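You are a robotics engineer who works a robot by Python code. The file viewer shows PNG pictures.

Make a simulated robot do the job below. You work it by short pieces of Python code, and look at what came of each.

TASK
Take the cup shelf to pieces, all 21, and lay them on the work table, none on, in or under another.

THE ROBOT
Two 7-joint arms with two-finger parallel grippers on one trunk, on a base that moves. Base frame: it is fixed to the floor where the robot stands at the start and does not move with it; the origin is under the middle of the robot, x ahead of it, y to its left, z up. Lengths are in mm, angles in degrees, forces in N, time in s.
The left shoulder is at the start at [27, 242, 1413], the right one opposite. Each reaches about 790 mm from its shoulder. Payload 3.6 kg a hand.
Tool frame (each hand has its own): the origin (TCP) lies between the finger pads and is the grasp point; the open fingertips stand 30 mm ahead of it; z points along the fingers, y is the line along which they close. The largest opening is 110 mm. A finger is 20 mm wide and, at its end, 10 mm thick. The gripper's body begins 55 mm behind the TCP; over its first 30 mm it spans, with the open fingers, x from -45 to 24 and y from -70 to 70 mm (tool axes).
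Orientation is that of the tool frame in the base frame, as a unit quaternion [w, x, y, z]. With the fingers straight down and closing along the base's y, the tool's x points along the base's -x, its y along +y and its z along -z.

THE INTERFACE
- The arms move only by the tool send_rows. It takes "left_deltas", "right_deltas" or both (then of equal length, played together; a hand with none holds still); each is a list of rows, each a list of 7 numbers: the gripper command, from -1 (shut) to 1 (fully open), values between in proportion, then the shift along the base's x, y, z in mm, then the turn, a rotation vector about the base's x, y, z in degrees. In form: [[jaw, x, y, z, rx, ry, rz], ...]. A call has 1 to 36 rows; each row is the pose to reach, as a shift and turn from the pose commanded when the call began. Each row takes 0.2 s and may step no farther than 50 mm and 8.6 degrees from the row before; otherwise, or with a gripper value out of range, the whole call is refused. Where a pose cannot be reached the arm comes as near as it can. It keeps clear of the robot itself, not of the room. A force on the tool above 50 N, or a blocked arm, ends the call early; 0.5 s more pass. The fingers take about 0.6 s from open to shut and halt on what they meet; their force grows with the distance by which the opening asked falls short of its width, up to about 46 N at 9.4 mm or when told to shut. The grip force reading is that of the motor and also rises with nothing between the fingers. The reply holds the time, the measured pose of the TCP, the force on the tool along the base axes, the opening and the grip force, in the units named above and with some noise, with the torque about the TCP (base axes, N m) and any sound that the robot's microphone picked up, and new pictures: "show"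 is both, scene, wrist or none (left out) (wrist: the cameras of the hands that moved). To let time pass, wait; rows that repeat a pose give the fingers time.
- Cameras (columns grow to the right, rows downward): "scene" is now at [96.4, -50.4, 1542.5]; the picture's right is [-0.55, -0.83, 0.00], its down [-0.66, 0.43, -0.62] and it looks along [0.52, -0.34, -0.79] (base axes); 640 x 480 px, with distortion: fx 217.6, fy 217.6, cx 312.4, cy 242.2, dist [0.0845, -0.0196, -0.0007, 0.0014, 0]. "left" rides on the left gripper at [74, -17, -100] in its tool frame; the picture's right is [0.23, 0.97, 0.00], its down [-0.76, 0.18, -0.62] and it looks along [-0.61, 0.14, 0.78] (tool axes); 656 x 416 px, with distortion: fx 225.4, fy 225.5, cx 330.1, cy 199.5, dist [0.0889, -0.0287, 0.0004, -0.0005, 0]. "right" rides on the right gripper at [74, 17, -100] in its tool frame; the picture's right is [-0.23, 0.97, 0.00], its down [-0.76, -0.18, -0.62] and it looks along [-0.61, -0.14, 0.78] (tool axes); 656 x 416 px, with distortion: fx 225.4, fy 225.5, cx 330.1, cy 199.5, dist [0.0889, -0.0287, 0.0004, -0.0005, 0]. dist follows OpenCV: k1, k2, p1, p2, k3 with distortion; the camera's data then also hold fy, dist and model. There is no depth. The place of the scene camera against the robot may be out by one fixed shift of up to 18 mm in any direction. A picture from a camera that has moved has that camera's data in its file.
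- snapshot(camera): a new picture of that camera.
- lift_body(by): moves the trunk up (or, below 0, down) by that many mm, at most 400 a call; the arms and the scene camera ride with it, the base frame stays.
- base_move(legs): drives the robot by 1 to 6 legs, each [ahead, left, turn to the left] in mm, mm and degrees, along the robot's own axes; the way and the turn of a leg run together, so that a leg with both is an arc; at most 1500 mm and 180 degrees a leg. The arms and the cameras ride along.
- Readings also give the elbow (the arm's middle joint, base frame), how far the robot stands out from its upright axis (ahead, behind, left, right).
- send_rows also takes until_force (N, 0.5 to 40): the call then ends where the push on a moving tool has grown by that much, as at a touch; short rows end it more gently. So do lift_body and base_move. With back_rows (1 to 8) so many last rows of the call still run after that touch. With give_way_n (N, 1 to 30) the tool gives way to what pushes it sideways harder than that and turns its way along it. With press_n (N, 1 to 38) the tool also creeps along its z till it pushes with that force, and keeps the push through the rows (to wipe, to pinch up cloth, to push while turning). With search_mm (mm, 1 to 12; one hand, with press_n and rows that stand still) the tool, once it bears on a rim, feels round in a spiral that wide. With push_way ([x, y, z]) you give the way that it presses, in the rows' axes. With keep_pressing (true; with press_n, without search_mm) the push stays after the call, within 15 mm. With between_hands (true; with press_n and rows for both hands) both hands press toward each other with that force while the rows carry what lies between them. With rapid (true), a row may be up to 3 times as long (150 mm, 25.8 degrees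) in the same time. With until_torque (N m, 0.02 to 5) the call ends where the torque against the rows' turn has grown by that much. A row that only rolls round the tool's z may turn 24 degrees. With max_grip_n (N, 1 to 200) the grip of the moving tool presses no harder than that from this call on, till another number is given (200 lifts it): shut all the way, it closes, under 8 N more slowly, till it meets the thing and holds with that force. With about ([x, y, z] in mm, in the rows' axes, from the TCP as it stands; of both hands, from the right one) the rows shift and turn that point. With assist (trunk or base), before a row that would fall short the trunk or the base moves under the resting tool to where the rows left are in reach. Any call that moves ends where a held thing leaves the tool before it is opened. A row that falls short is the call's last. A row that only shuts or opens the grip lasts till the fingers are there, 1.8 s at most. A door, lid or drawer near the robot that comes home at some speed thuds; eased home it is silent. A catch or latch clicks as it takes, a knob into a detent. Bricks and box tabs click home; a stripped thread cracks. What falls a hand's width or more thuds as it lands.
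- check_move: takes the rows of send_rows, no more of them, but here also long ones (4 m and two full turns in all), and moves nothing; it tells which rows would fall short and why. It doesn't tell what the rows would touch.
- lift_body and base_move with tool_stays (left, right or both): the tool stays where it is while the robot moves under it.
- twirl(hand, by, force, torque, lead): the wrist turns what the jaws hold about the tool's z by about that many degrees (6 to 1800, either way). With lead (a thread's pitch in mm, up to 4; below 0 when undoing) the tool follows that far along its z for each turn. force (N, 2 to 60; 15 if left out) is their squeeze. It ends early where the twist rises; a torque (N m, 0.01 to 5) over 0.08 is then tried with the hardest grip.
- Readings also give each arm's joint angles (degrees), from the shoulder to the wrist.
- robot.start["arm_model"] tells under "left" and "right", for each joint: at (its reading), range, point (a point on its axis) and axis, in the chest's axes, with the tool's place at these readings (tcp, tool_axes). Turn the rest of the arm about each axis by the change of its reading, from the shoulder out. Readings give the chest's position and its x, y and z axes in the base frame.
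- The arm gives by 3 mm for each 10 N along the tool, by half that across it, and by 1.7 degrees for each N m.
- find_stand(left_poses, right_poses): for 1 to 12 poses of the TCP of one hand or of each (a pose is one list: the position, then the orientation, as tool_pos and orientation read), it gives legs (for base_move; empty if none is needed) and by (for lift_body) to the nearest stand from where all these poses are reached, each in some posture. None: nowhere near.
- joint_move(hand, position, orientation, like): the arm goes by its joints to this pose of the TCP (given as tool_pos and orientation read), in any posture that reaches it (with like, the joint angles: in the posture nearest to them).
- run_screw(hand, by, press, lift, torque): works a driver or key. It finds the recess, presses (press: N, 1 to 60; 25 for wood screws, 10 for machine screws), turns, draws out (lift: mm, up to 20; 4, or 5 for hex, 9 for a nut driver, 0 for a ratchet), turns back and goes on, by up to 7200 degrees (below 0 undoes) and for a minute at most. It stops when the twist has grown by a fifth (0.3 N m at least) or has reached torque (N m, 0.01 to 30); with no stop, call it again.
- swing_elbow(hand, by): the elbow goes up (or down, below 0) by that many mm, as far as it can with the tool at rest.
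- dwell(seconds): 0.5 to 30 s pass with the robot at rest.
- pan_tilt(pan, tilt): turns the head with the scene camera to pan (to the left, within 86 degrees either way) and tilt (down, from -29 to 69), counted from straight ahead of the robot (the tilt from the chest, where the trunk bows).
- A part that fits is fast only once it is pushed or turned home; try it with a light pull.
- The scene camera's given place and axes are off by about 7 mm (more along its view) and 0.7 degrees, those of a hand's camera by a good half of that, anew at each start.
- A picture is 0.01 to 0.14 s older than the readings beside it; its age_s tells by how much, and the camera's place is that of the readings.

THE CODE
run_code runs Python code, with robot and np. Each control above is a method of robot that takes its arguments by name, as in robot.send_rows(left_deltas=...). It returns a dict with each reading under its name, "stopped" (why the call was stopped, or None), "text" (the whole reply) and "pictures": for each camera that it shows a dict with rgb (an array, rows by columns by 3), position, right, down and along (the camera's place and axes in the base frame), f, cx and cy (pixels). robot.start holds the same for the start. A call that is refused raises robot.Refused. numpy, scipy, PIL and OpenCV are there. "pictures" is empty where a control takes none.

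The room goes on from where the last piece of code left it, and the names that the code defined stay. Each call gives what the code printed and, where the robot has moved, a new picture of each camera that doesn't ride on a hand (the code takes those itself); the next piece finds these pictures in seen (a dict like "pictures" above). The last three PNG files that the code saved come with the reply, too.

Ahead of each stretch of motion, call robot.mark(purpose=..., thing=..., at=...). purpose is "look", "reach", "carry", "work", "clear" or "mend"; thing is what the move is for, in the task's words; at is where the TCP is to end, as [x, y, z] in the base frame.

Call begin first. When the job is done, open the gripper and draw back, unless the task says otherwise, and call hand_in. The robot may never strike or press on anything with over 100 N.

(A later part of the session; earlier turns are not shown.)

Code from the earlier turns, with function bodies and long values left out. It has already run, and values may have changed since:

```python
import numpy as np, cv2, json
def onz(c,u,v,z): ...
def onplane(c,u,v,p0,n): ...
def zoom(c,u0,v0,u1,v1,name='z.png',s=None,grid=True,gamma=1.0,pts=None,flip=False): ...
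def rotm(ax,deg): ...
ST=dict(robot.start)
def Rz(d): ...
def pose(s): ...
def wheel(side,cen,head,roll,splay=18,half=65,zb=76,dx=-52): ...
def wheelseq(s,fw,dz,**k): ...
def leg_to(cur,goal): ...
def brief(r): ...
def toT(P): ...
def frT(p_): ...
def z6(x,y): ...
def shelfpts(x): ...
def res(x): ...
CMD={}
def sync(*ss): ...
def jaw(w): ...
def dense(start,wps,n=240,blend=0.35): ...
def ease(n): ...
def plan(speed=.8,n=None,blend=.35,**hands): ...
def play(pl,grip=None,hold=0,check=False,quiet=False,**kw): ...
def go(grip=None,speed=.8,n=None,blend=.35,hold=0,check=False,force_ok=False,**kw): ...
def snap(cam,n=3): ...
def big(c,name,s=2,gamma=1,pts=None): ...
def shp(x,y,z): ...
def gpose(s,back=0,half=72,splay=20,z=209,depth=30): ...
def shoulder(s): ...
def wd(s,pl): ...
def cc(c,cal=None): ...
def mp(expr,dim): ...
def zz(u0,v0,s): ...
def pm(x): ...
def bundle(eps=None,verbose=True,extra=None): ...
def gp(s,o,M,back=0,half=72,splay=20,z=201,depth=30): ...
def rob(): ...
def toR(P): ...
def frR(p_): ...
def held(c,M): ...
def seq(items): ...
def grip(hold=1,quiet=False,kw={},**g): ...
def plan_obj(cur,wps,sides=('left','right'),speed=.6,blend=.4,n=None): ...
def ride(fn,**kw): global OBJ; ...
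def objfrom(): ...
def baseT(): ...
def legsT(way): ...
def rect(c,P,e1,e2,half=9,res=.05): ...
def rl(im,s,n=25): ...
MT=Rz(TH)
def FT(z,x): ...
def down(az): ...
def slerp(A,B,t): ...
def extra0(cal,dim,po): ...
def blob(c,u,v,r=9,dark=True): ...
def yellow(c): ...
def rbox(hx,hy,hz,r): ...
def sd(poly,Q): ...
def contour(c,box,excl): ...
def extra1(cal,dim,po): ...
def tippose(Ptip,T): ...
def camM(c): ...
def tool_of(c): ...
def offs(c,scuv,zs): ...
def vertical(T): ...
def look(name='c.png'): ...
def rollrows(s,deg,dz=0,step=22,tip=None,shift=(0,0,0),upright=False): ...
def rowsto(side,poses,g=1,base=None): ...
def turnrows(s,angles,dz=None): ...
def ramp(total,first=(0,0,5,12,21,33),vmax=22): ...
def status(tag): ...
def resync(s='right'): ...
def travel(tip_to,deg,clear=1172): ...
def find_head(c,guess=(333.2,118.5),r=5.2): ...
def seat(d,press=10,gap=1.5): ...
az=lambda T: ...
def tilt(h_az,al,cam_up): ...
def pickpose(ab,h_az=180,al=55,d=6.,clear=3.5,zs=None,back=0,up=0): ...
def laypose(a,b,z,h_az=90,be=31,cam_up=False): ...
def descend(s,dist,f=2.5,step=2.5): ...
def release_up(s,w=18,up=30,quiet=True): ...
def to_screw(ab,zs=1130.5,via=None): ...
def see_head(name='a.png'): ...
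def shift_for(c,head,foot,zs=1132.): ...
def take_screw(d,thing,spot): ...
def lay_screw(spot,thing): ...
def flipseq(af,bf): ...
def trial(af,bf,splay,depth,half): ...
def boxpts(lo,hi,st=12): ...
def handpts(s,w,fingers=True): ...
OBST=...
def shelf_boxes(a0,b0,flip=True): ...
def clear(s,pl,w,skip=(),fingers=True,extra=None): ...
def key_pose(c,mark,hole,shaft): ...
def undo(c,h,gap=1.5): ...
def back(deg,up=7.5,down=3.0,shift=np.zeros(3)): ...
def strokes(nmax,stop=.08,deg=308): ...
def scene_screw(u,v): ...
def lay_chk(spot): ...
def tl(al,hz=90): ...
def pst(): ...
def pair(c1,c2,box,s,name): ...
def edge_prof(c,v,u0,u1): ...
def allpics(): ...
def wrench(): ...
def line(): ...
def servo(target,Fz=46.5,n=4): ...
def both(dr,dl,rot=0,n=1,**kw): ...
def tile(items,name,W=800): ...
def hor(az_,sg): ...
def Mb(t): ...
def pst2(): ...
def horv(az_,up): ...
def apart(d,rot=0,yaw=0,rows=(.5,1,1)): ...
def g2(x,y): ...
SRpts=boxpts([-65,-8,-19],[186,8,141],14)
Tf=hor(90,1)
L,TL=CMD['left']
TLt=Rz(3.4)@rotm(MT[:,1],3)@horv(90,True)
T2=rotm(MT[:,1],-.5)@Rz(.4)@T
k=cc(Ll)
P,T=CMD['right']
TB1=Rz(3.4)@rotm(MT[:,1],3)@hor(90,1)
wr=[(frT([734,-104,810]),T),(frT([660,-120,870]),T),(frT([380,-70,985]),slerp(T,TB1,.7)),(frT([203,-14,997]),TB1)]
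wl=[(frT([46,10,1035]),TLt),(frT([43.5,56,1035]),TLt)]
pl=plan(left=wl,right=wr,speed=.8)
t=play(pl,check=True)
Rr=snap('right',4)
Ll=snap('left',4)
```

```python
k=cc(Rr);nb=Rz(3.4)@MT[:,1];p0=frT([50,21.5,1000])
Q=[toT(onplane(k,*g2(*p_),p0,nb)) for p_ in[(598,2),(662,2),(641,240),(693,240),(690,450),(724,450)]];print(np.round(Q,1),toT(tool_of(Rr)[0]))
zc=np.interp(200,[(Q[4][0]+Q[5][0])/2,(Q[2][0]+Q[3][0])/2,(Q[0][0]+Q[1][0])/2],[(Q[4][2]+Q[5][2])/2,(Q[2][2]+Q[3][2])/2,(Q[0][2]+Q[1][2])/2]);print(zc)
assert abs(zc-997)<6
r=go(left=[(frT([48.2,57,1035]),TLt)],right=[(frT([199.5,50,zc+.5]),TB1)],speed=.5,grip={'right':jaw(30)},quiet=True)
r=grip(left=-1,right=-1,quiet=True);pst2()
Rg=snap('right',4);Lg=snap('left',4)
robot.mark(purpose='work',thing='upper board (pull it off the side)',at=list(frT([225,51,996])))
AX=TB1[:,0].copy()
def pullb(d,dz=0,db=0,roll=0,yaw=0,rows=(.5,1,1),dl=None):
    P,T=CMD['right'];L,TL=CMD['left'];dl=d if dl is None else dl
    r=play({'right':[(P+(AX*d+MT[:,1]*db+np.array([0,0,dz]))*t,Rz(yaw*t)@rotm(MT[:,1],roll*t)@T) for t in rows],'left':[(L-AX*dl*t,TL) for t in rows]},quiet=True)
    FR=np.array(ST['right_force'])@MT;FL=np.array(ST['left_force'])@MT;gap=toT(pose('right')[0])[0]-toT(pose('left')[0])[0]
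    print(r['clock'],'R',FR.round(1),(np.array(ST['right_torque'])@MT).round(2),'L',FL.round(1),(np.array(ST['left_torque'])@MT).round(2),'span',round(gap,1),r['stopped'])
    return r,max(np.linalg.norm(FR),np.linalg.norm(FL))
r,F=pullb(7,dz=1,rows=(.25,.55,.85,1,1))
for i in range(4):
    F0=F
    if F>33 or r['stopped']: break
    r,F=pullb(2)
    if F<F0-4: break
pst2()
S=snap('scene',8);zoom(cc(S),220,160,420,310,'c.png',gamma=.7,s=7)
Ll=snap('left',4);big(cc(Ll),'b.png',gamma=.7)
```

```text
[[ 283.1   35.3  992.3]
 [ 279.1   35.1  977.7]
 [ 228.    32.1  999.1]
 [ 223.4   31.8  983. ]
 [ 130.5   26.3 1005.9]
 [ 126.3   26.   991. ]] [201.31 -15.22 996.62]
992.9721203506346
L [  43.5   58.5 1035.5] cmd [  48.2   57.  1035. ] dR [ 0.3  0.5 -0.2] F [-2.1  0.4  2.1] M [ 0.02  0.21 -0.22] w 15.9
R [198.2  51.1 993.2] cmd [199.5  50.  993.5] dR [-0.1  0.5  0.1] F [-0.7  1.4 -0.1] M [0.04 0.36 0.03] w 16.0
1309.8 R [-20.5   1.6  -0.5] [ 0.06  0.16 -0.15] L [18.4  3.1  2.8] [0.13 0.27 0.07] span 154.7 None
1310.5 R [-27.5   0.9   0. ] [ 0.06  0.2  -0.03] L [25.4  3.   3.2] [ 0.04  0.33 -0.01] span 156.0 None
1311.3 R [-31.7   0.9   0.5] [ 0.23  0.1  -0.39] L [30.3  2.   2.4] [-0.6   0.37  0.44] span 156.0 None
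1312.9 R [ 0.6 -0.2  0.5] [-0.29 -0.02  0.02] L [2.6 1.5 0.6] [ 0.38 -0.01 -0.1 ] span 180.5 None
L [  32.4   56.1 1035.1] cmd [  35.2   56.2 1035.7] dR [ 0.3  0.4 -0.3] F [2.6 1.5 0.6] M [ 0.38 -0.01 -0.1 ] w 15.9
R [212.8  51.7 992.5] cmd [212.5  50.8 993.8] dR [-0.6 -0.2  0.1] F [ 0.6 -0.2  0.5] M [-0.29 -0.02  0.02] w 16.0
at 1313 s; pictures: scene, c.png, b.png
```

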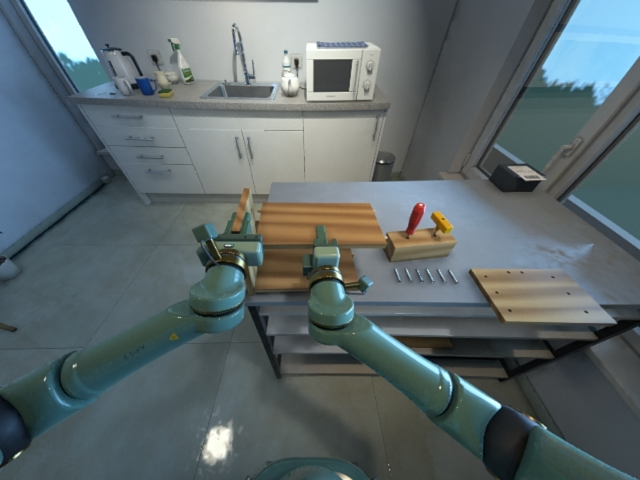

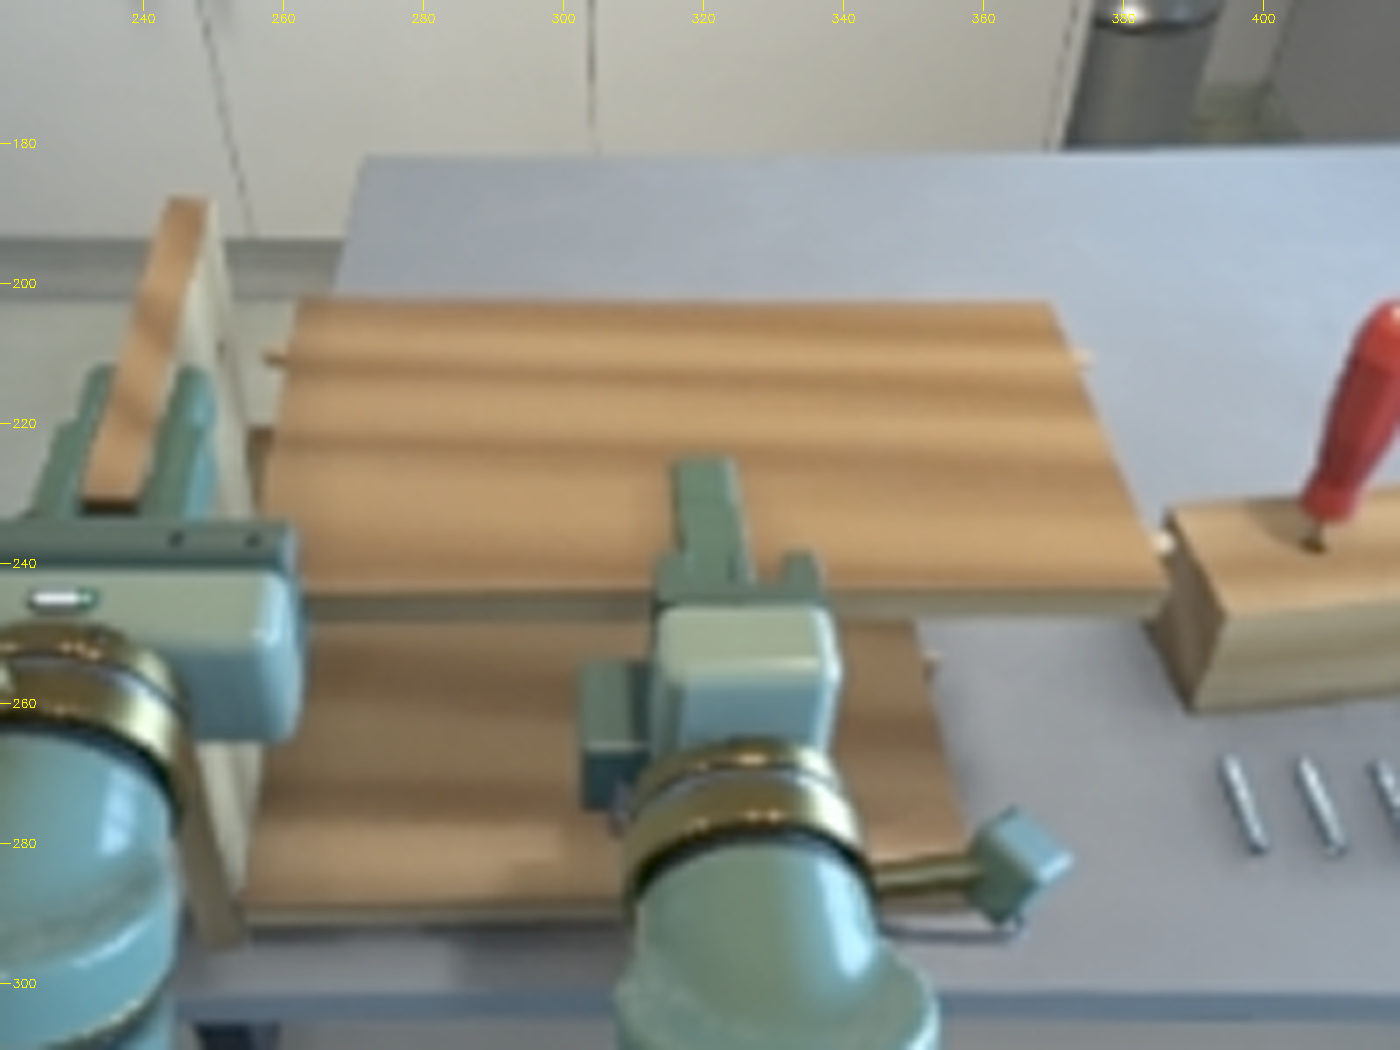

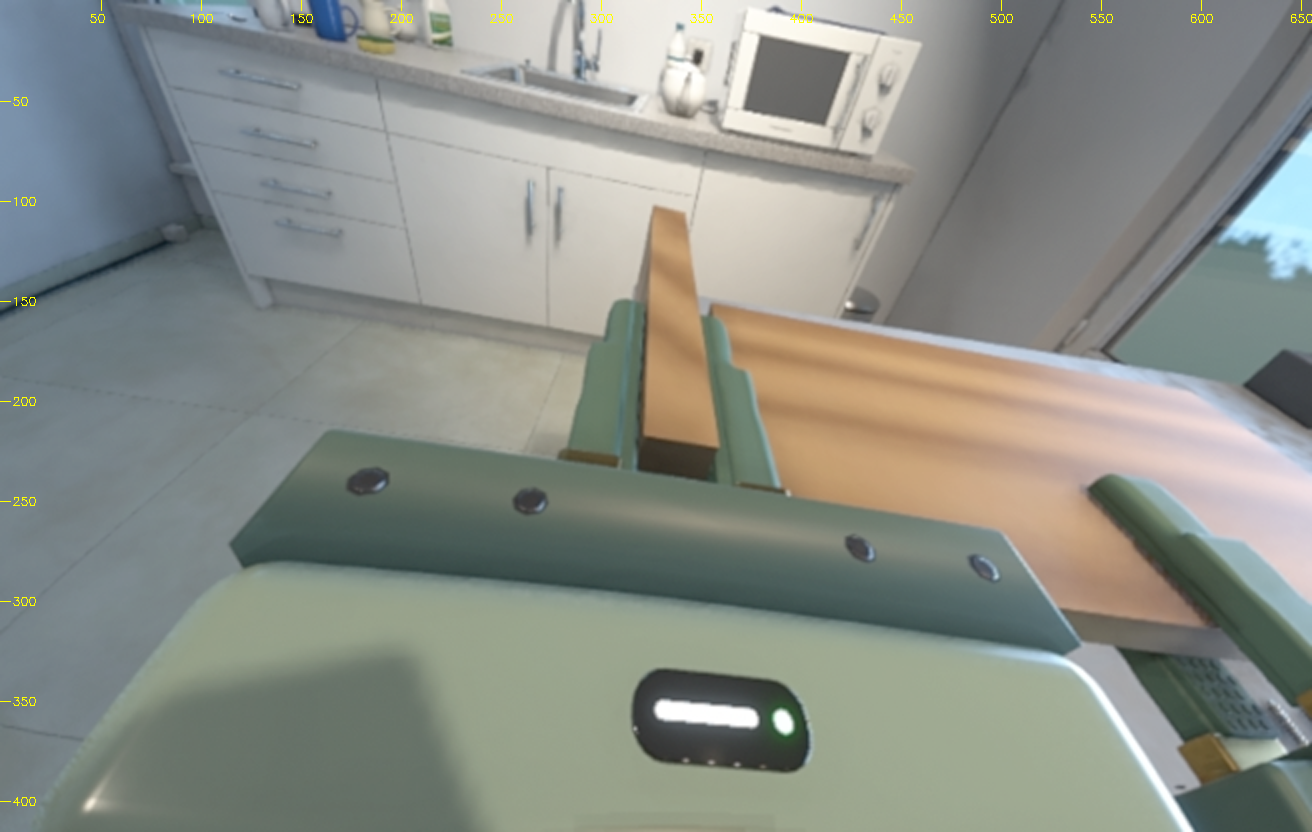

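```python
BDpts=boxpts([-158,-8,-20],[158,8,140],14)
P,T=CMD['right'];L,TL=CMD['left'];Tf=hor(90,1)
wr=[(frT([275,30,1020]),slerp(T,Tf,.5)),(frT([365,-15,1058]),Tf)]
wl=[(frT([48,56,1038]),TL),(frT([64,57,1035]),Rz(-2)@TL)]
OBST.pop('board1',None)
pl=plan(left=wl,right=wr,speed=.6);t=play(pl,check=True);print(len(pl['right']),t,clear('right',pl['right'],16,extra=BDpts))
assert 'short' not in t
robot.mark(purpose='carry',thing='upper board',at=list(frT([839,-36,809])))
r=play(pl,hold=1,quiet=True);pst2()
L,TL=CMD['left']
r=play({'left':[(L,TL),(L,TL),(L-TL[:,2]*15,TL),(L-TL[:,2]*45,TL),(L-TL[:,2]*80,TL),(L-TL[:,2]*105,TL)]},grip={'left':[jaw(24),jaw(36)]},quiet=True);pst2()
print(ST['stands out'],ST['right_elbow'],baseT())
S=snap('scene',4);big(cc(S),'a.png',gamma=.8,pts=[frT([1230,b_,z_]) for b_ in(-200,0,200,400,600) for z_ in(800,1000,1200)])
```

```text
8 every row is in reach {'driver': (32, 3)}
L [  61.5   57.2 1035.5] cmd [  64.   57. 1035.] dR [0.6 0.6 0.3] F [1.3 0.9 2.1] M [0.08 0.18 0.06] w 15.8
R [ 365.4  -14.9 1058.8] cmd [ 365.  -15. 1058.] dR [-0.3 -0.   0.3] F [-0.  -0.6 -5.4] M [-0.3  -0.02  0.  ] w 16.0
L [  64.8  -48.4 1034.4] cmd [  66.6  -48.  1035. ] dR [ 0.3 -0.   0. ] F [ 0.  -0.5 -0.3] M [0.02 0.01 0.01] w 36.0
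R [ 365.4  -14.9 1058.7] cmd [ 365.  -15. 1058.] dR [-0.3 -0.   0.3] F [ 0.   0.3 -5.3] M [-0.29  0.03 -0.01] w 16.0
[501.0, 305.0, 457.0, 484.0] [842.4, -1216.3, 963.3] [np.float64(189.11638358887365), np.float64(-487.3781011271084), np.float64(89.77099561048401)]
at 1318 s; pictures: scene, a.png
```

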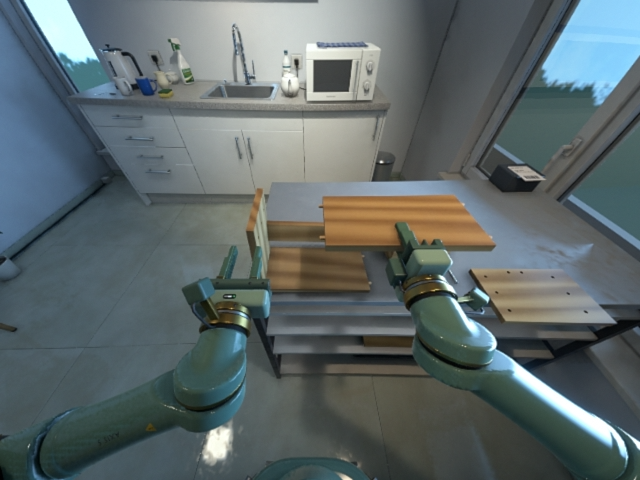

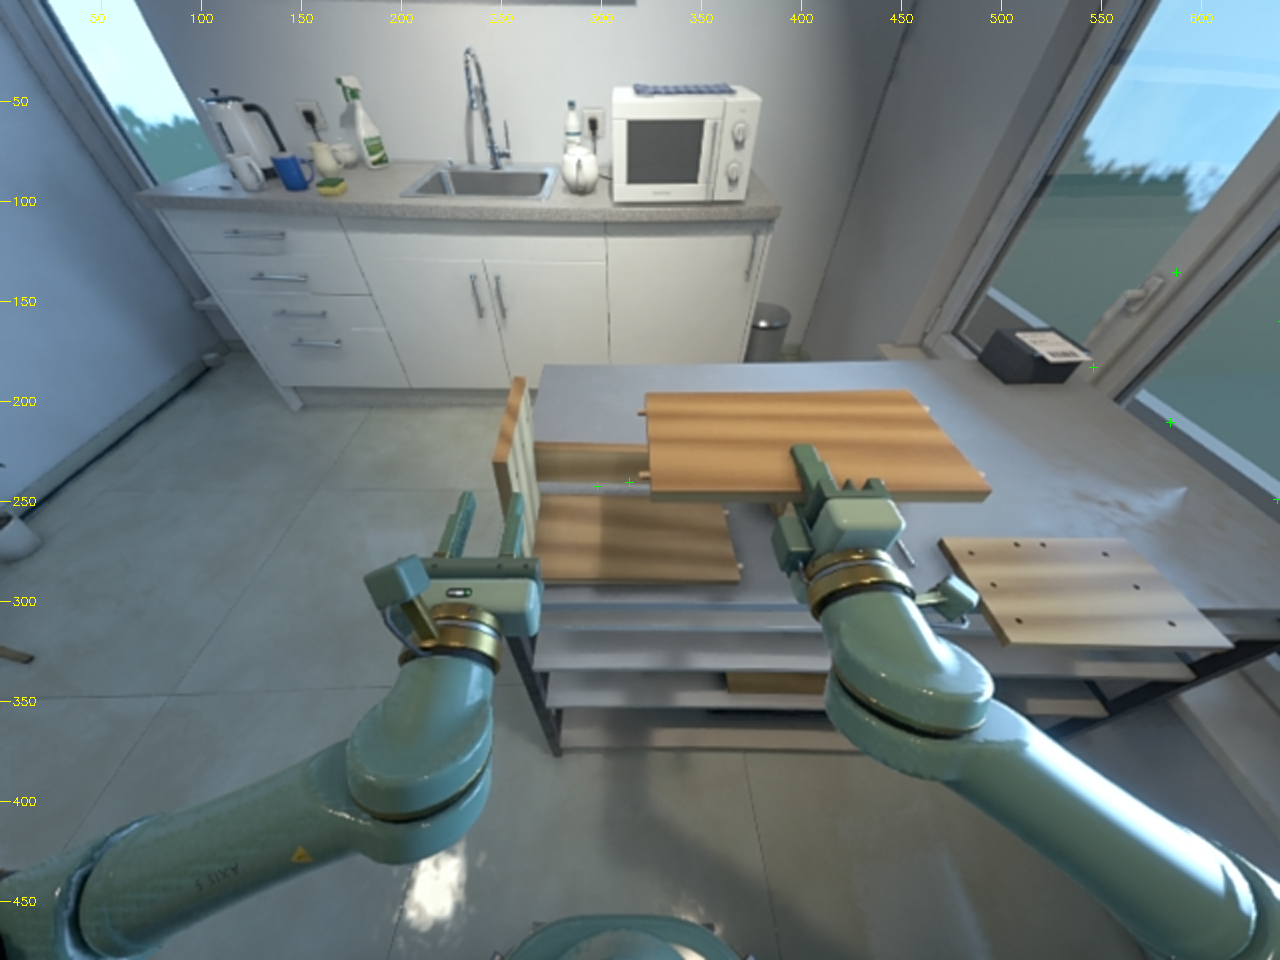

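```python
k=cc(S)
print('floor/wall',toT(onz(k,*g2(1166,692),0)),toT(onz(k,*g2(1278,835),0)))
for z_ in(740,780,820): print('sill corner',z_,toT(onz(k,*g2(878,346),z_)),'frame',toT(onz(k,*g2(925,346),z_)))
print('table far right',toT(onz(k,*g2(1115,402),801)),toT(onz(k,*g2(1278,560),801)))
print('SR',[toT(onz(k,*g2(*p_),817)).round(0) for p_ in[(940,539),(1127,539),(1235,645),(1008,642)]])
legs=legsT([[655,-450,90]]);print(legs)
r=ride(robot.base_move,legs=legs);pst2();print(baseT(),toT(ST['right_elbow']))
S=snap('scene',4);big(cc(S),'a.png',gamma=.8)
```

```text
floor/wall [1715.18  197.03    0.  ] [1708.65 -126.71    0.  ]
sill corner 740 [882.08 825.32 740.  ] frame [1003.07  820.29  740.  ]
sill corner 780 [836.86 751.25 780.  ] frame [950.01 746.55 780.  ]
sill corner 820 [791.64 677.19 820.  ] frame [896.95 672.81 820.  ]
table far right [1177.5   465.81  801.  ] [1115.1    80.46  801.  ]
SR [array([658.,  99., 817.]), array([917., 103., 817.]), array([919., -56., 817.]), array([659., -59., 817.])]
[[38.30909196113848, -465.8082982976772, 0.22900438951599256]]
t=1321.4 stopped=None
L p=[868.8, -876.0, 1035.9] F=[0.4, 0.2, -0.5] M=[0.03, 0.0, -0.02] w=36.0 g=0.0 q=[24, 32, -62, 135, -25, -93, -86]
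R p=[1169.2, -922.1, 1056.6] F=[-0.7, -0.2, -5.8] M=[-0.29, 0.04, 0.02] w=16.0 g=46.0 q=[19, 36, -43, 137, -18, -76, -6]
stops so far: 3, the hardest at 53 N
[872.6, -1326.0, 74.6] [885.9, -1287.2, 1219.4] [501.0, 303.0, 457.0, 484.0]
L [ 534.3  -12.6 1035.9] cmd [ 536.1  -12.1 1036.5] dR [0.3 0.1 0.3] F [ 0.3  0.3 -0.5] M [ 0.03  0.01 -0.02] w 36.0
R [ 836.2   22.8 1056.6] cmd [ 835.8   22.7 1055.9] dR [-0.4 -0.1  0.4] F [-0.6 -0.4 -5.8] M [-0.29 -0.04  0.02] w 16.0
[np.float64(657.4834853851397), np.float64(-445.3928899812039), np.float64(89.86699500050229)] [1068.36 -312.93  962.2 ]
at 1321 s; pictures: scene, a.png
```

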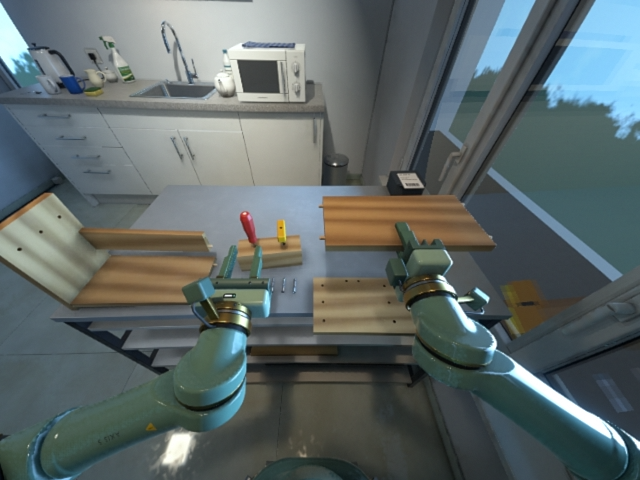

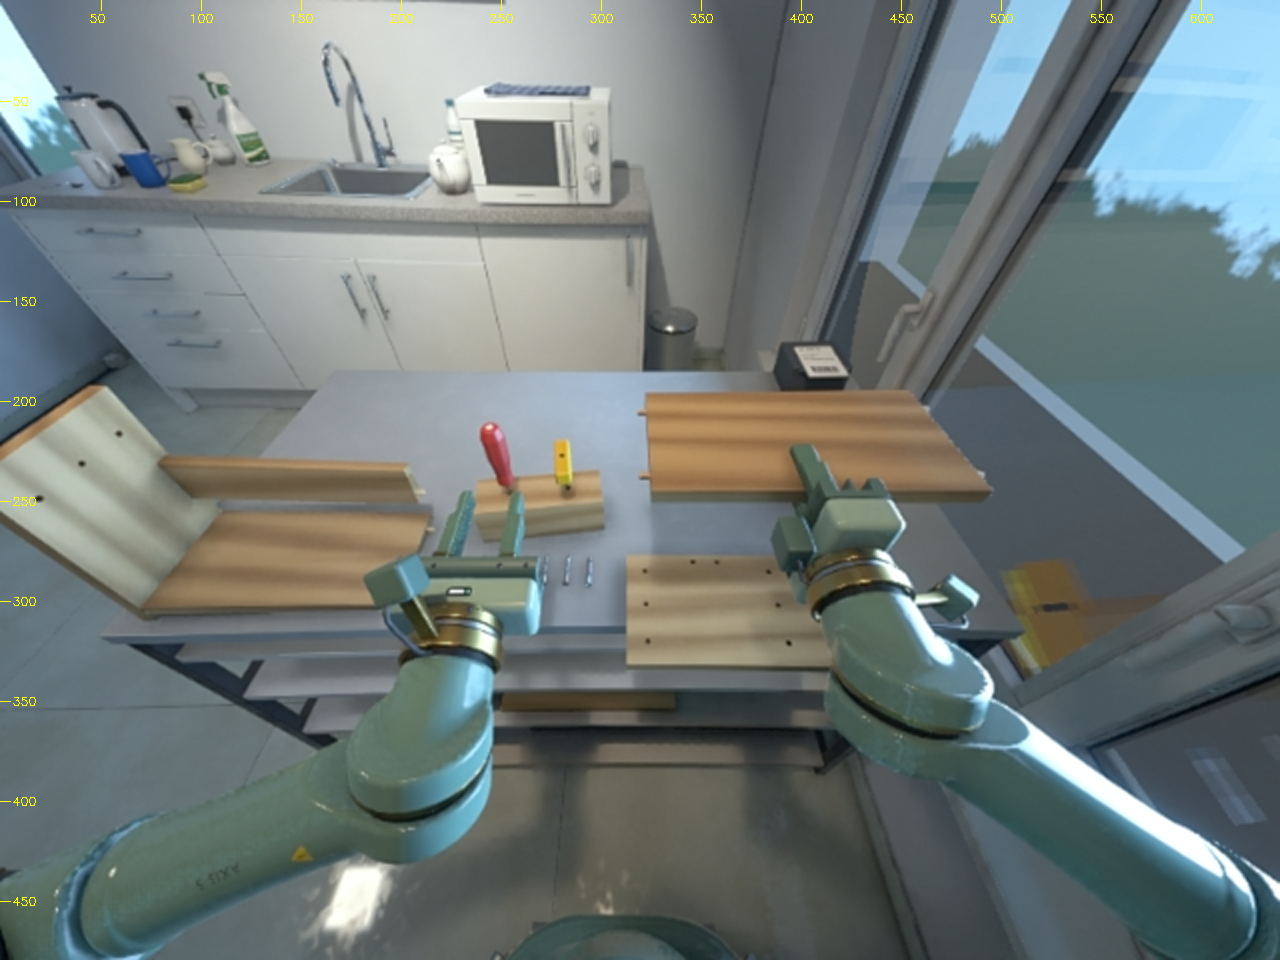

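```python
k=cc(S)
print('floor/wall',toT(onz(k,*g2(862,770),0)),toT(onz(k,*g2(935,955),0)))
print('SR',[toT(onz(k,*g2(*p_),817)).round(0) for p_ in[(627,556),(627,664)]],'block',toT(onz(k,*g2(603,500),865)),'edge',toT(onz(k,*g2(600,626),801)),toT(onz(k,*g2(1020,634),801)))
Tt=rotm(MT[:,0],-22)@hor(90,1)
def dozer(bfar,z=804): return frT([839,bfar,z])-Tt@np.array([0,8,140])
print(toT(dozer(-68)),toT(dozer(280)))
print(go(right=[(frT([839,-150,960]),slerp(CMD['right'][1],Tt,.7)),(dozer(-68),Tt),(dozer(280),Tt)],check=True))
Tp=tilt(90,62,True)
def tipp(a_,b_,z_=812.5): return frT([a_,b_,z_])-Tp[:,2]*30
print(go(left=[(frT([680,-80,900]),Tp),(tipp(790,-72),Tp),(tipp(790,260),Tp)],check=True))
```

```text
floor/wall [1271.85   17.25    0.  ] [1292.74 -295.32    0.  ]
SR [array([659.,  99., 817.]), array([659., -60., 817.])] block [622.19 167.86 865.  ] edge [622.91  -3.33 801.  ] [1164.38   -2.27  801.  ]
[ 839.   -194.81  863.86] [839.   153.19 863.86]
right hand would fall short: row 5, 6, 7, 8 (row 5: joint 4 at its end (1 is at the shoulder); short by 41.0 mm and 3.0 degrees; another posture of the arm reaches the last pose; with assist the robot looks for a place from which the rows are in reach)
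left hand would fall short: row 5, 6, 7, 8, 9, 10, 11, 12, 13, 18, 19, 20, 21, 22 (row 5: the arm would meet the robot's body; short by 29.0 mm and 4.0 degrees; the last pose is in reach with the trunk moved by -200.0 mm; with assist the robot looks for a place from which the rows are in reach)
at 1321 s; pictures: scene
```

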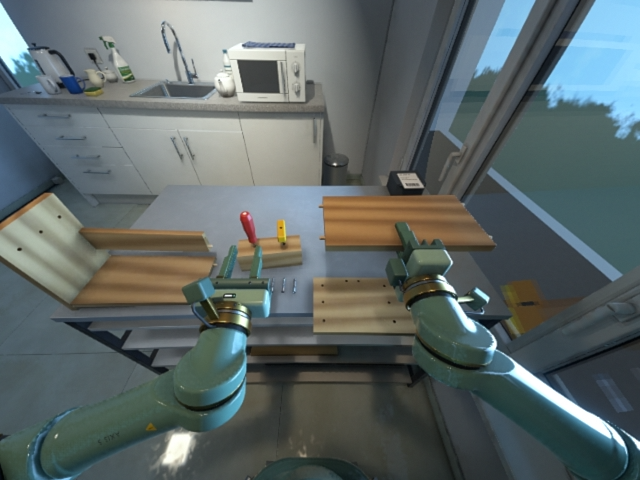

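```python
def Tt_(t): return rotm(MT[:,0],-t)@hor(90,1)
OBST['SR']=([666,-59,801],[920,102,817.3]);OBST['board2']=([60,15,801],[385,200,835]);OBST['SL']=([40,15,801],[80,185,1055]);OBST['rail']=([60,160,860],[385,200,950])
w1=[(frT([839,-40,935]),Tt_(8)),(frT([839,-140,886]),Tt_(17)),(frT([839,-199,878]),Tt_(20)),(dozer(-76,805),Tt)]
pl=plan(right=w1,speed=.7,blend=.25);print(len(pl['right']),play(pl,check=True),clear('right',pl['right'],16,extra=BDpts),wd('right',pl['right']))
print(go(right=w1+[(dozer(100),Tt),(dozer(290),Tt)],check=True))
print(go(right=w1+[(dozer(290),Tt),(frT([839,60,890]),Tt_(12)),(frT([839,-45,880]),Tt_(3)),(frT([839,-42,812]),Tt_(0))],check=True))
```

```text
12 every row is in reach {'SR': (9, 9)} [279. 281. 286. 293. 301. 300. 294. 290. 287. 282. 284. 288.]
every row is in reach
every row is in reach
at 1321 s; pictures: scene
```

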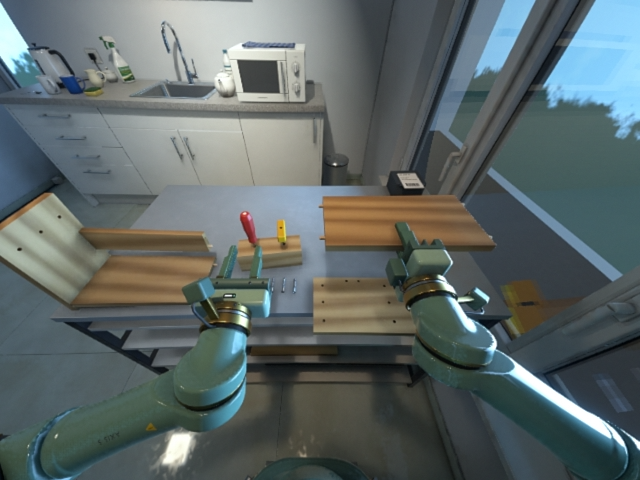

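```python
robot.mark(purpose='work',thing='right side (push it to the back of the table with the board)',at=list(dozer(285,805)))
r=play(pl,hold=1,quiet=True);pst2()
P,T=pose('right');print('far lower edge',[toT(P+T@np.array([x,8,138])).round(1) for x in(-149,0,149)],toT(ST['right_elbow']))
S=snap('scene',4);zoom(cc(S),290,250,560,420,'a.png',gamma=.8,s=5)
Rr=snap('right',4);big(cc(Rr),'b.png',gamma=.7)
```

```text
L [ 535.2  -12.1 1036.3] cmd [ 536.1  -12.1 1036.5] dR [0.3 0.1 0.3] F [ 0.1 -0.7 -0.5] M [0.01 0.03 0.02] w 36.0
R [ 837.6 -204.7  867. ] cmd [ 839.  -202.8  864.9] dR [-0.4  0.2  0.5] F [ 0.6 -0.9 -4.7] M [-0.29  0.01  0.  ] w 16.0
far lower edge [array([687.5, -81.4, 807.5]), array([836.4, -80.2, 807. ]), array([985.4, -79. , 806.5])] [1043.44 -569.66 1013.2 ]
at 1325 s; pictures: scene, a.png, b.png
```

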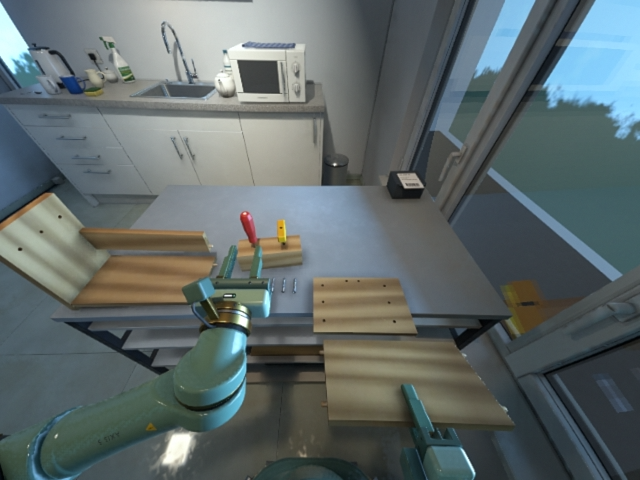

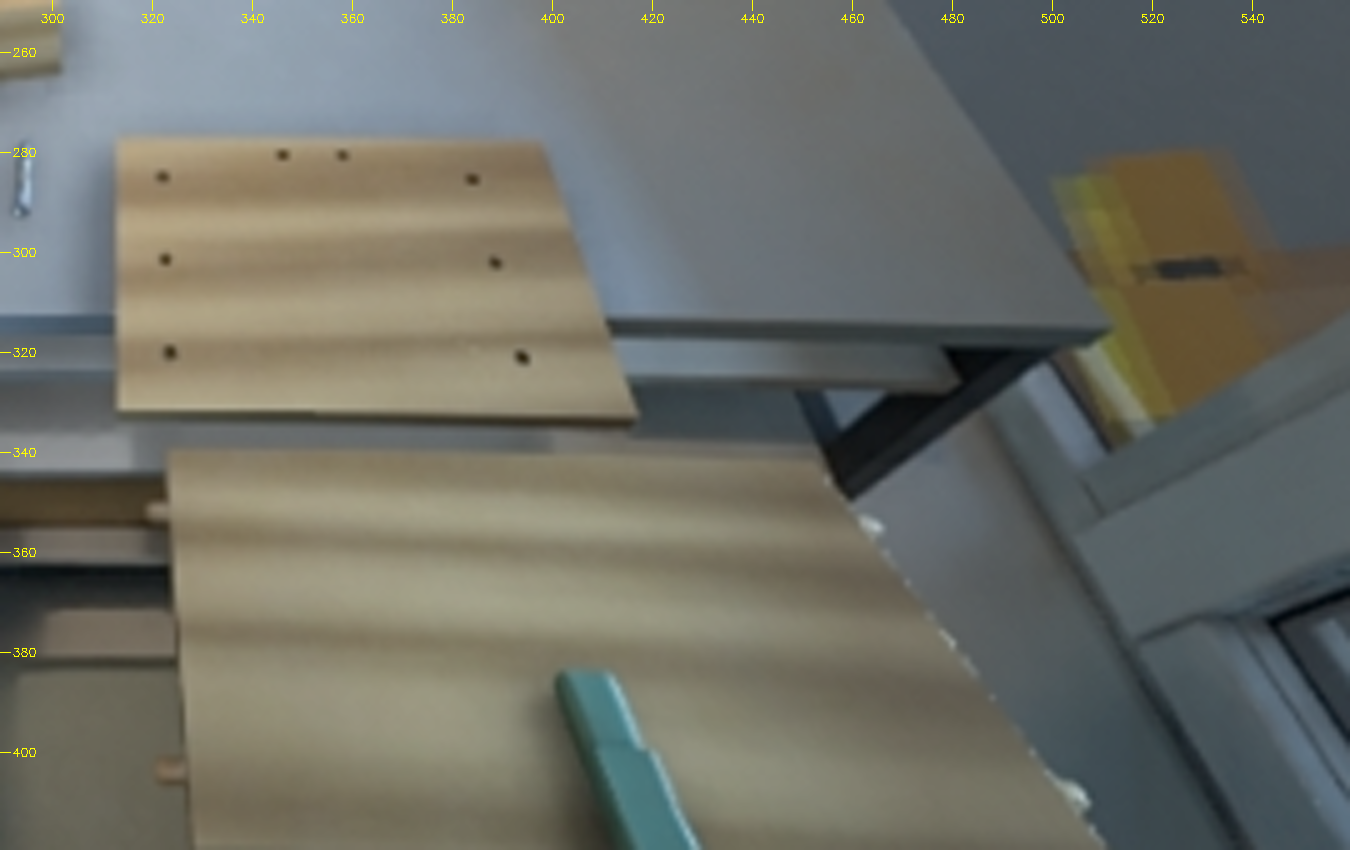

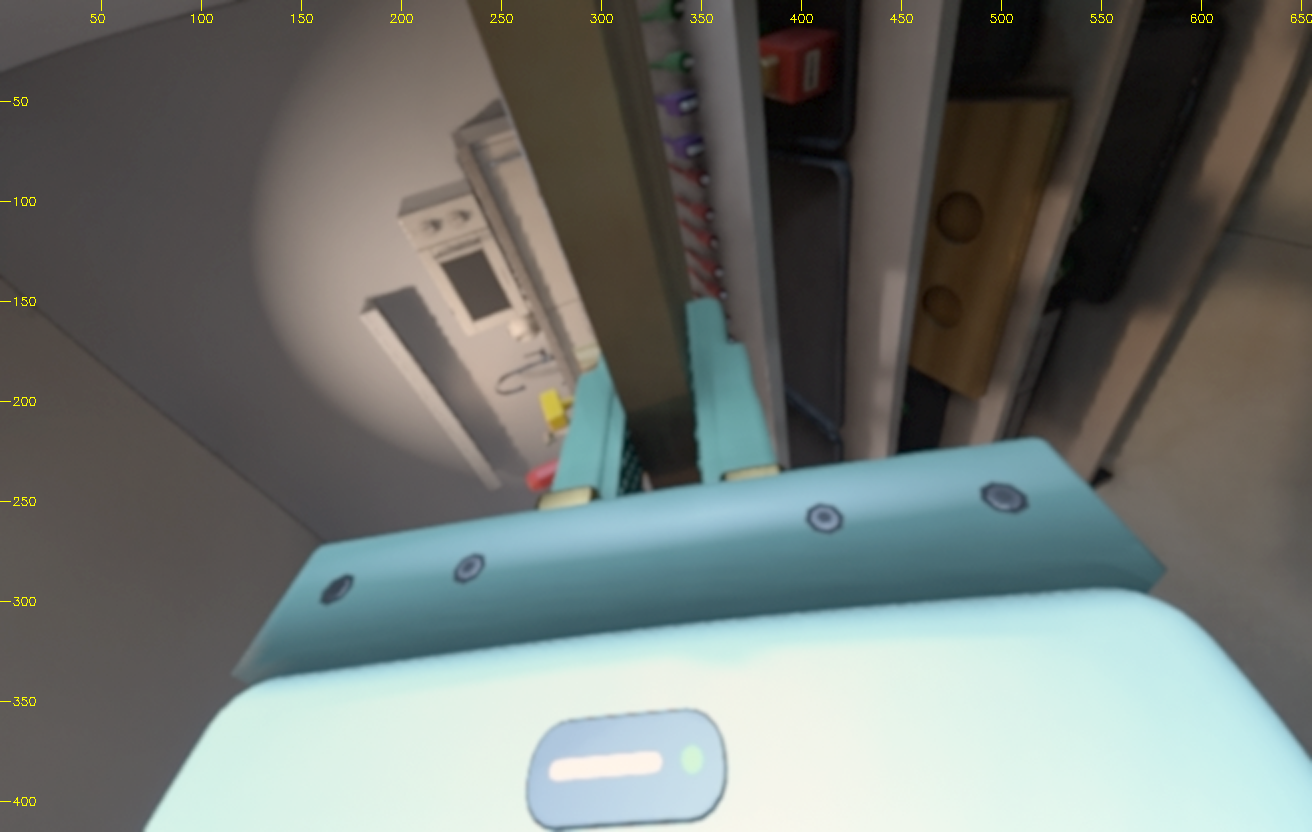

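```python
r=go(right=[(dozer(-45,804.5),Tt),(dozer(10,804.5),Tt)],speed=.3,quiet=True);pst2()
assert not r['stopped'] and np.linalg.norm(ST['right_force'])<10
r=go(right=[(dozer(280,804.5),Tt)],speed=.55,quiet=True);pst2()
robot.mark(purpose='carry',thing='upper board',at=list(frT([839,-37,809])))
OBST['SR']=([660,280,801],[925,450,817.3])
w2=[(dozer(255,812),Tt),(frT([839,50,880]),Tt_(15)),(frT([839,-38,872]),Tt_(5)),(frT([839,-40,835]),Tt_(0)),(frT([839,-36,818]),Tt_(0))]
pl=plan(right=w2,speed=.7);cl=clear('right',pl['right'][2:],16,extra=BDpts);print(cl,play(pl,check=True))
S=snap('scene',4);big(cc(S),'a.png',gamma=.8)
```

```text
L [ 535.3  -12.2 1036.4] cmd [ 536.1  -12.1 1036.5] dR [0.3 0.1 0.3] F [-0.   0.8 -0.7] M [ 0.03 -0.02  0.04] w 36.0
R [ 838.5 -116.7  864.9] cmd [ 839.  -116.8  864.4] dR [-0.4 -0.1  0.3] F [ 0.3 -0.6 -4.7] M [-0.24 -0.09 -0.11] w 16.0
L [ 535.2  -11.8 1036.2] cmd [ 536.1  -12.1 1036.5] dR [0.4 0.1 0.2] F [-1.4 -0.3 -0.2] M [-0.    0.01  0.  ] w 36.0
R [837.6 151.7 866.4] cmd [839.  153.2 864.4] dR [-0.4 -0.1  0.4] F [ 0.7 -0.6 -5.3] M [-0.31  0.01  0.04] w 16.0
{'table': (6, 7)} every row is in reach
at 1330 s; pictures: scene, a.png
```

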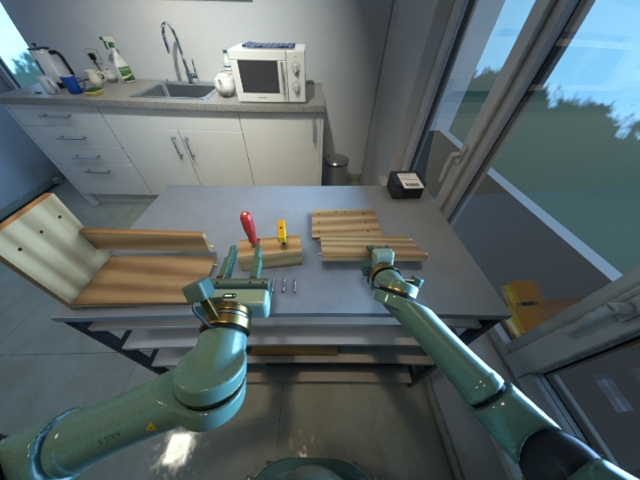

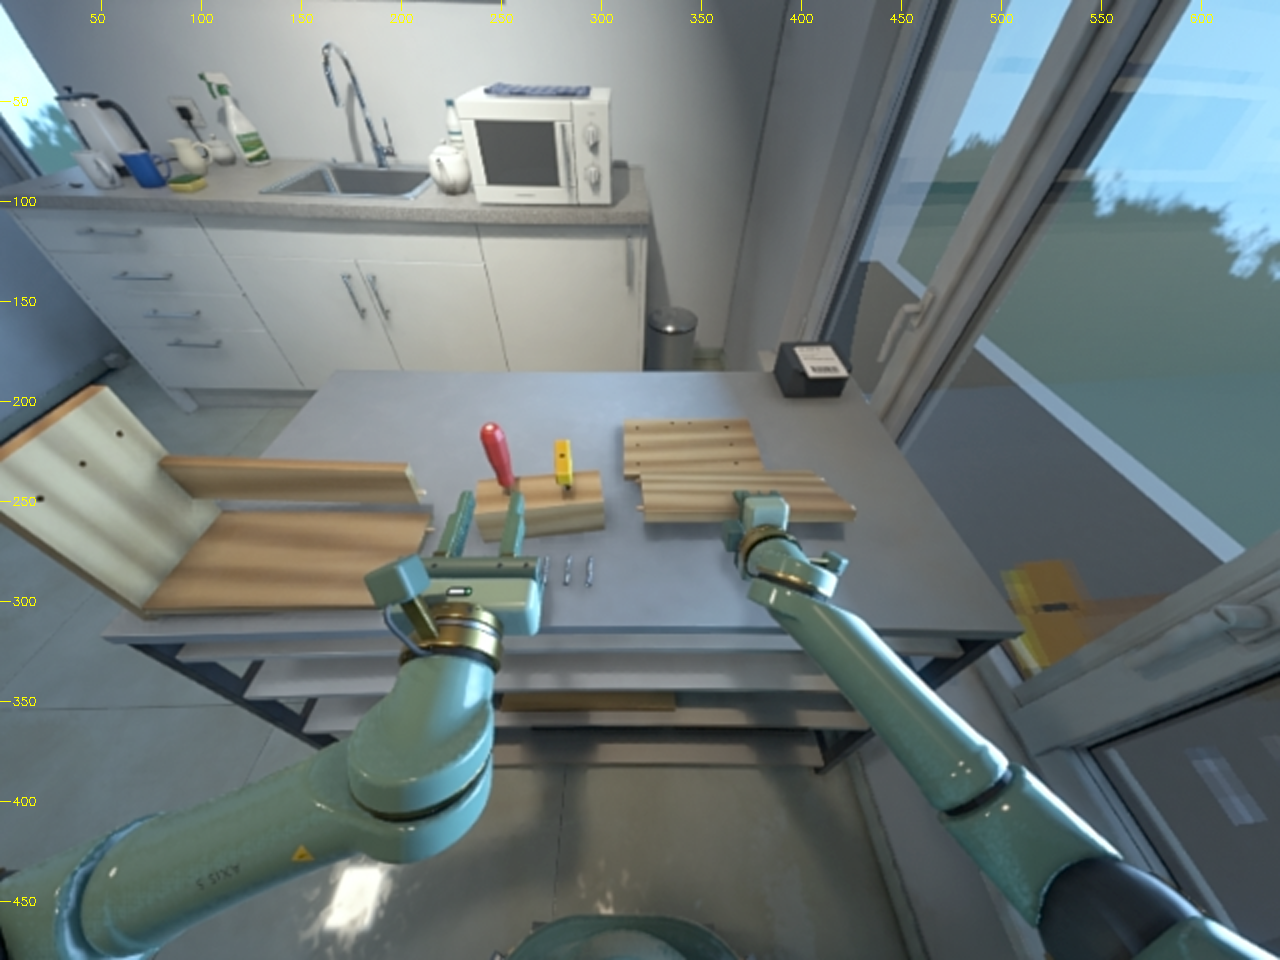

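```python
L,TL=CMD['left'];TD=down(180)
wl=[(frT([590,-25,985]),tilt(115,45,True)),(frT([655,-33,905]),slerp(tilt(135,10,True),TD,.4)),(frT([672,-33,866]),TD)]
pl=plan(right=w2,left=wl,speed=.85);t=play(pl,check=True);print(len(pl['left']),t,clear('left',pl['left'],22),clear('right',pl['right'][3:],16,extra=BDpts))
assert 'short' not in t
r=play(pl,grip={'left':jaw(22)},quiet=True)
r=descend('right',12,f=4,step=2);pst2();print(r['stopped'])
Ll=snap('left',6);big(cc(Ll),'b.png',gamma=.7);zoom(cc(Ll),280,80,400,190,'a.png',gamma=.7,s=10)
```

```text
23 left hand would fall short: row 11, 12, 13, 14, 15, 16, 17, 18, 19, 20, 21, 22, 23 (row 11: the arm would meet the robot's body; short by 6.0 mm and 3.0 degrees; another posture of the arm reaches the last pose; with assist the robot looks for a place from which the rows are in reach) {'table': (37, 22)} {'table': (6, 19), 'SR': (19, 0)}
Traceback (most recent call last):
  File "code178", line 4, in <module>
    assert 'short' not in t
           ^^^^^^^^^^^^^^^^
AssertionError
at 1330 s; pictures: scene
```

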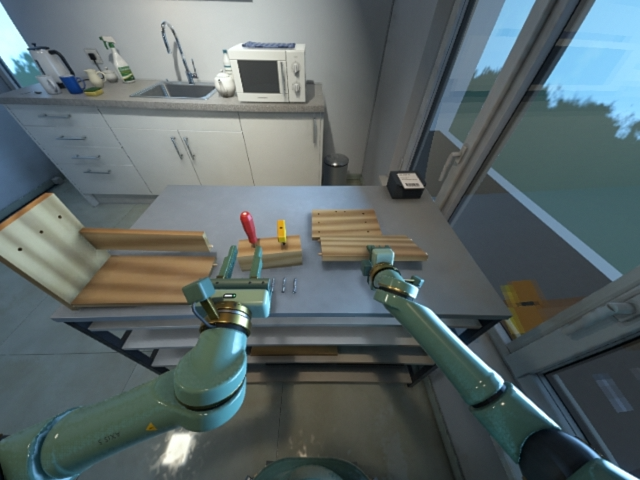

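```python
print(ST['left_joint angles'],toT(ST['left_elbow']),toT(shoulder('left')),ST['right_joint angles'],toT(ST['right_elbow']))
for nm,wl in [('A',[(frT([590,-25,985]),tilt(90,45,True)),(frT([672,-33,866]),down(90))]),
 ('B',[(frT([590,-25,985]),tilt(90,45,True)),(frT([672,-33,900]),down(90)),(frT([672,-33,866]),down(180))]),
 ('C',[(frT([590,-25,985]),tilt(60,45,True)),(frT([672,-33,866]),down(0))]),
 ('D',[(frT([560,0,985]),tilt(60,45,True)),(frT([672,-33,900]),down(90)),(frT([672,-33,866]),down(180))])]:
    print(nm,go(left=wl,check=True)[:260])
```

```text
[24.4, 32.1, -62.1, 134.8, -25.4, -93.1, -86.2] [ 273.27 -289.42  955.8 ] [ 418.24 -383.03 1217.48] [23.6, 17.9, -33.2, 91.7, -9.4, -49.1, -26.2] [ 982.23 -277.01  936.8 ]
A every row is in reach
B every row is in reach
C every row is in reach
D every row is in reach
at 1330 s; pictures: scene
```

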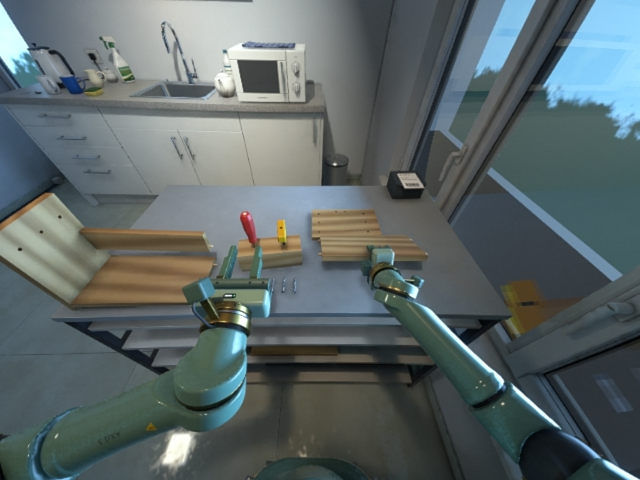

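```python
wl=[(frT([585,-20,990]),tilt(85,45,True)),(frT([655,-30,920]),down(100)),(frT([672,-33,866]),TD)]
pl=plan(right=w2,left=wl,speed=.9);t=play(pl,check=True);print(len(pl['left']),t,clear('left',pl['left'],22),clear('right',pl['right'][3:],16,extra=BDpts))
if 'short' in t:
    print('right alone',play({'right':pl['right']},check=True),'left alone',play({'left':pl['left']},check=True))
else:
    r=play(pl,grip={'left':jaw(22)},quiet=True)
    r=descend('right',12,f=4,step=2);pst2();print(r['stopped'])
    Ll=snap('left',6);big(cc(Ll),'b.png',gamma=.7);zoom(cc(Ll),280,80,400,190,'a.png',gamma=.7,s=10)
```

```text
28 every row is in reach {'table': (37, 26)} {'table': (6, 24), 'SR': (11, 0)}
t=1339.0 stopped=None
L p=[995.4, -932.7, 864.8] F=[0.4, -0.1, 0.3] M=[0.0, -0.02, 0.01] w=22.7 g=0.0 q=[64, 9, -79, 91, 96, -116, 26]
R p=[1155.5, -978.6, 808.7] F=[-0.8, -0.9, -2.9] M=[-0.03, -0.06, -0.06] w=16.0 g=46.1 q=[-9, 20, -34, 97, -94, -46, 40]
right joints allow a turn about the tool's z of: [130.0, -240.0]
stops so far: 3, the hardest at 53 N
L [671.4 -33.6 864.8] cmd [672. -33. 866.] dR [-0.3  0.5 -0. ] F [0.4 0.  0.3] M [ 0.01 -0.02  0.01] w 22.7
R [838.  -35.3 808.7] cmd [839. -36. 806.] dR [ 0.  -0.1  0.5] F [-0.5 -1.1 -2.9] M [-0.01 -0.07 -0.06] w 16.0
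None
at 1339 s; pictures: scene, b.png, a.png
```

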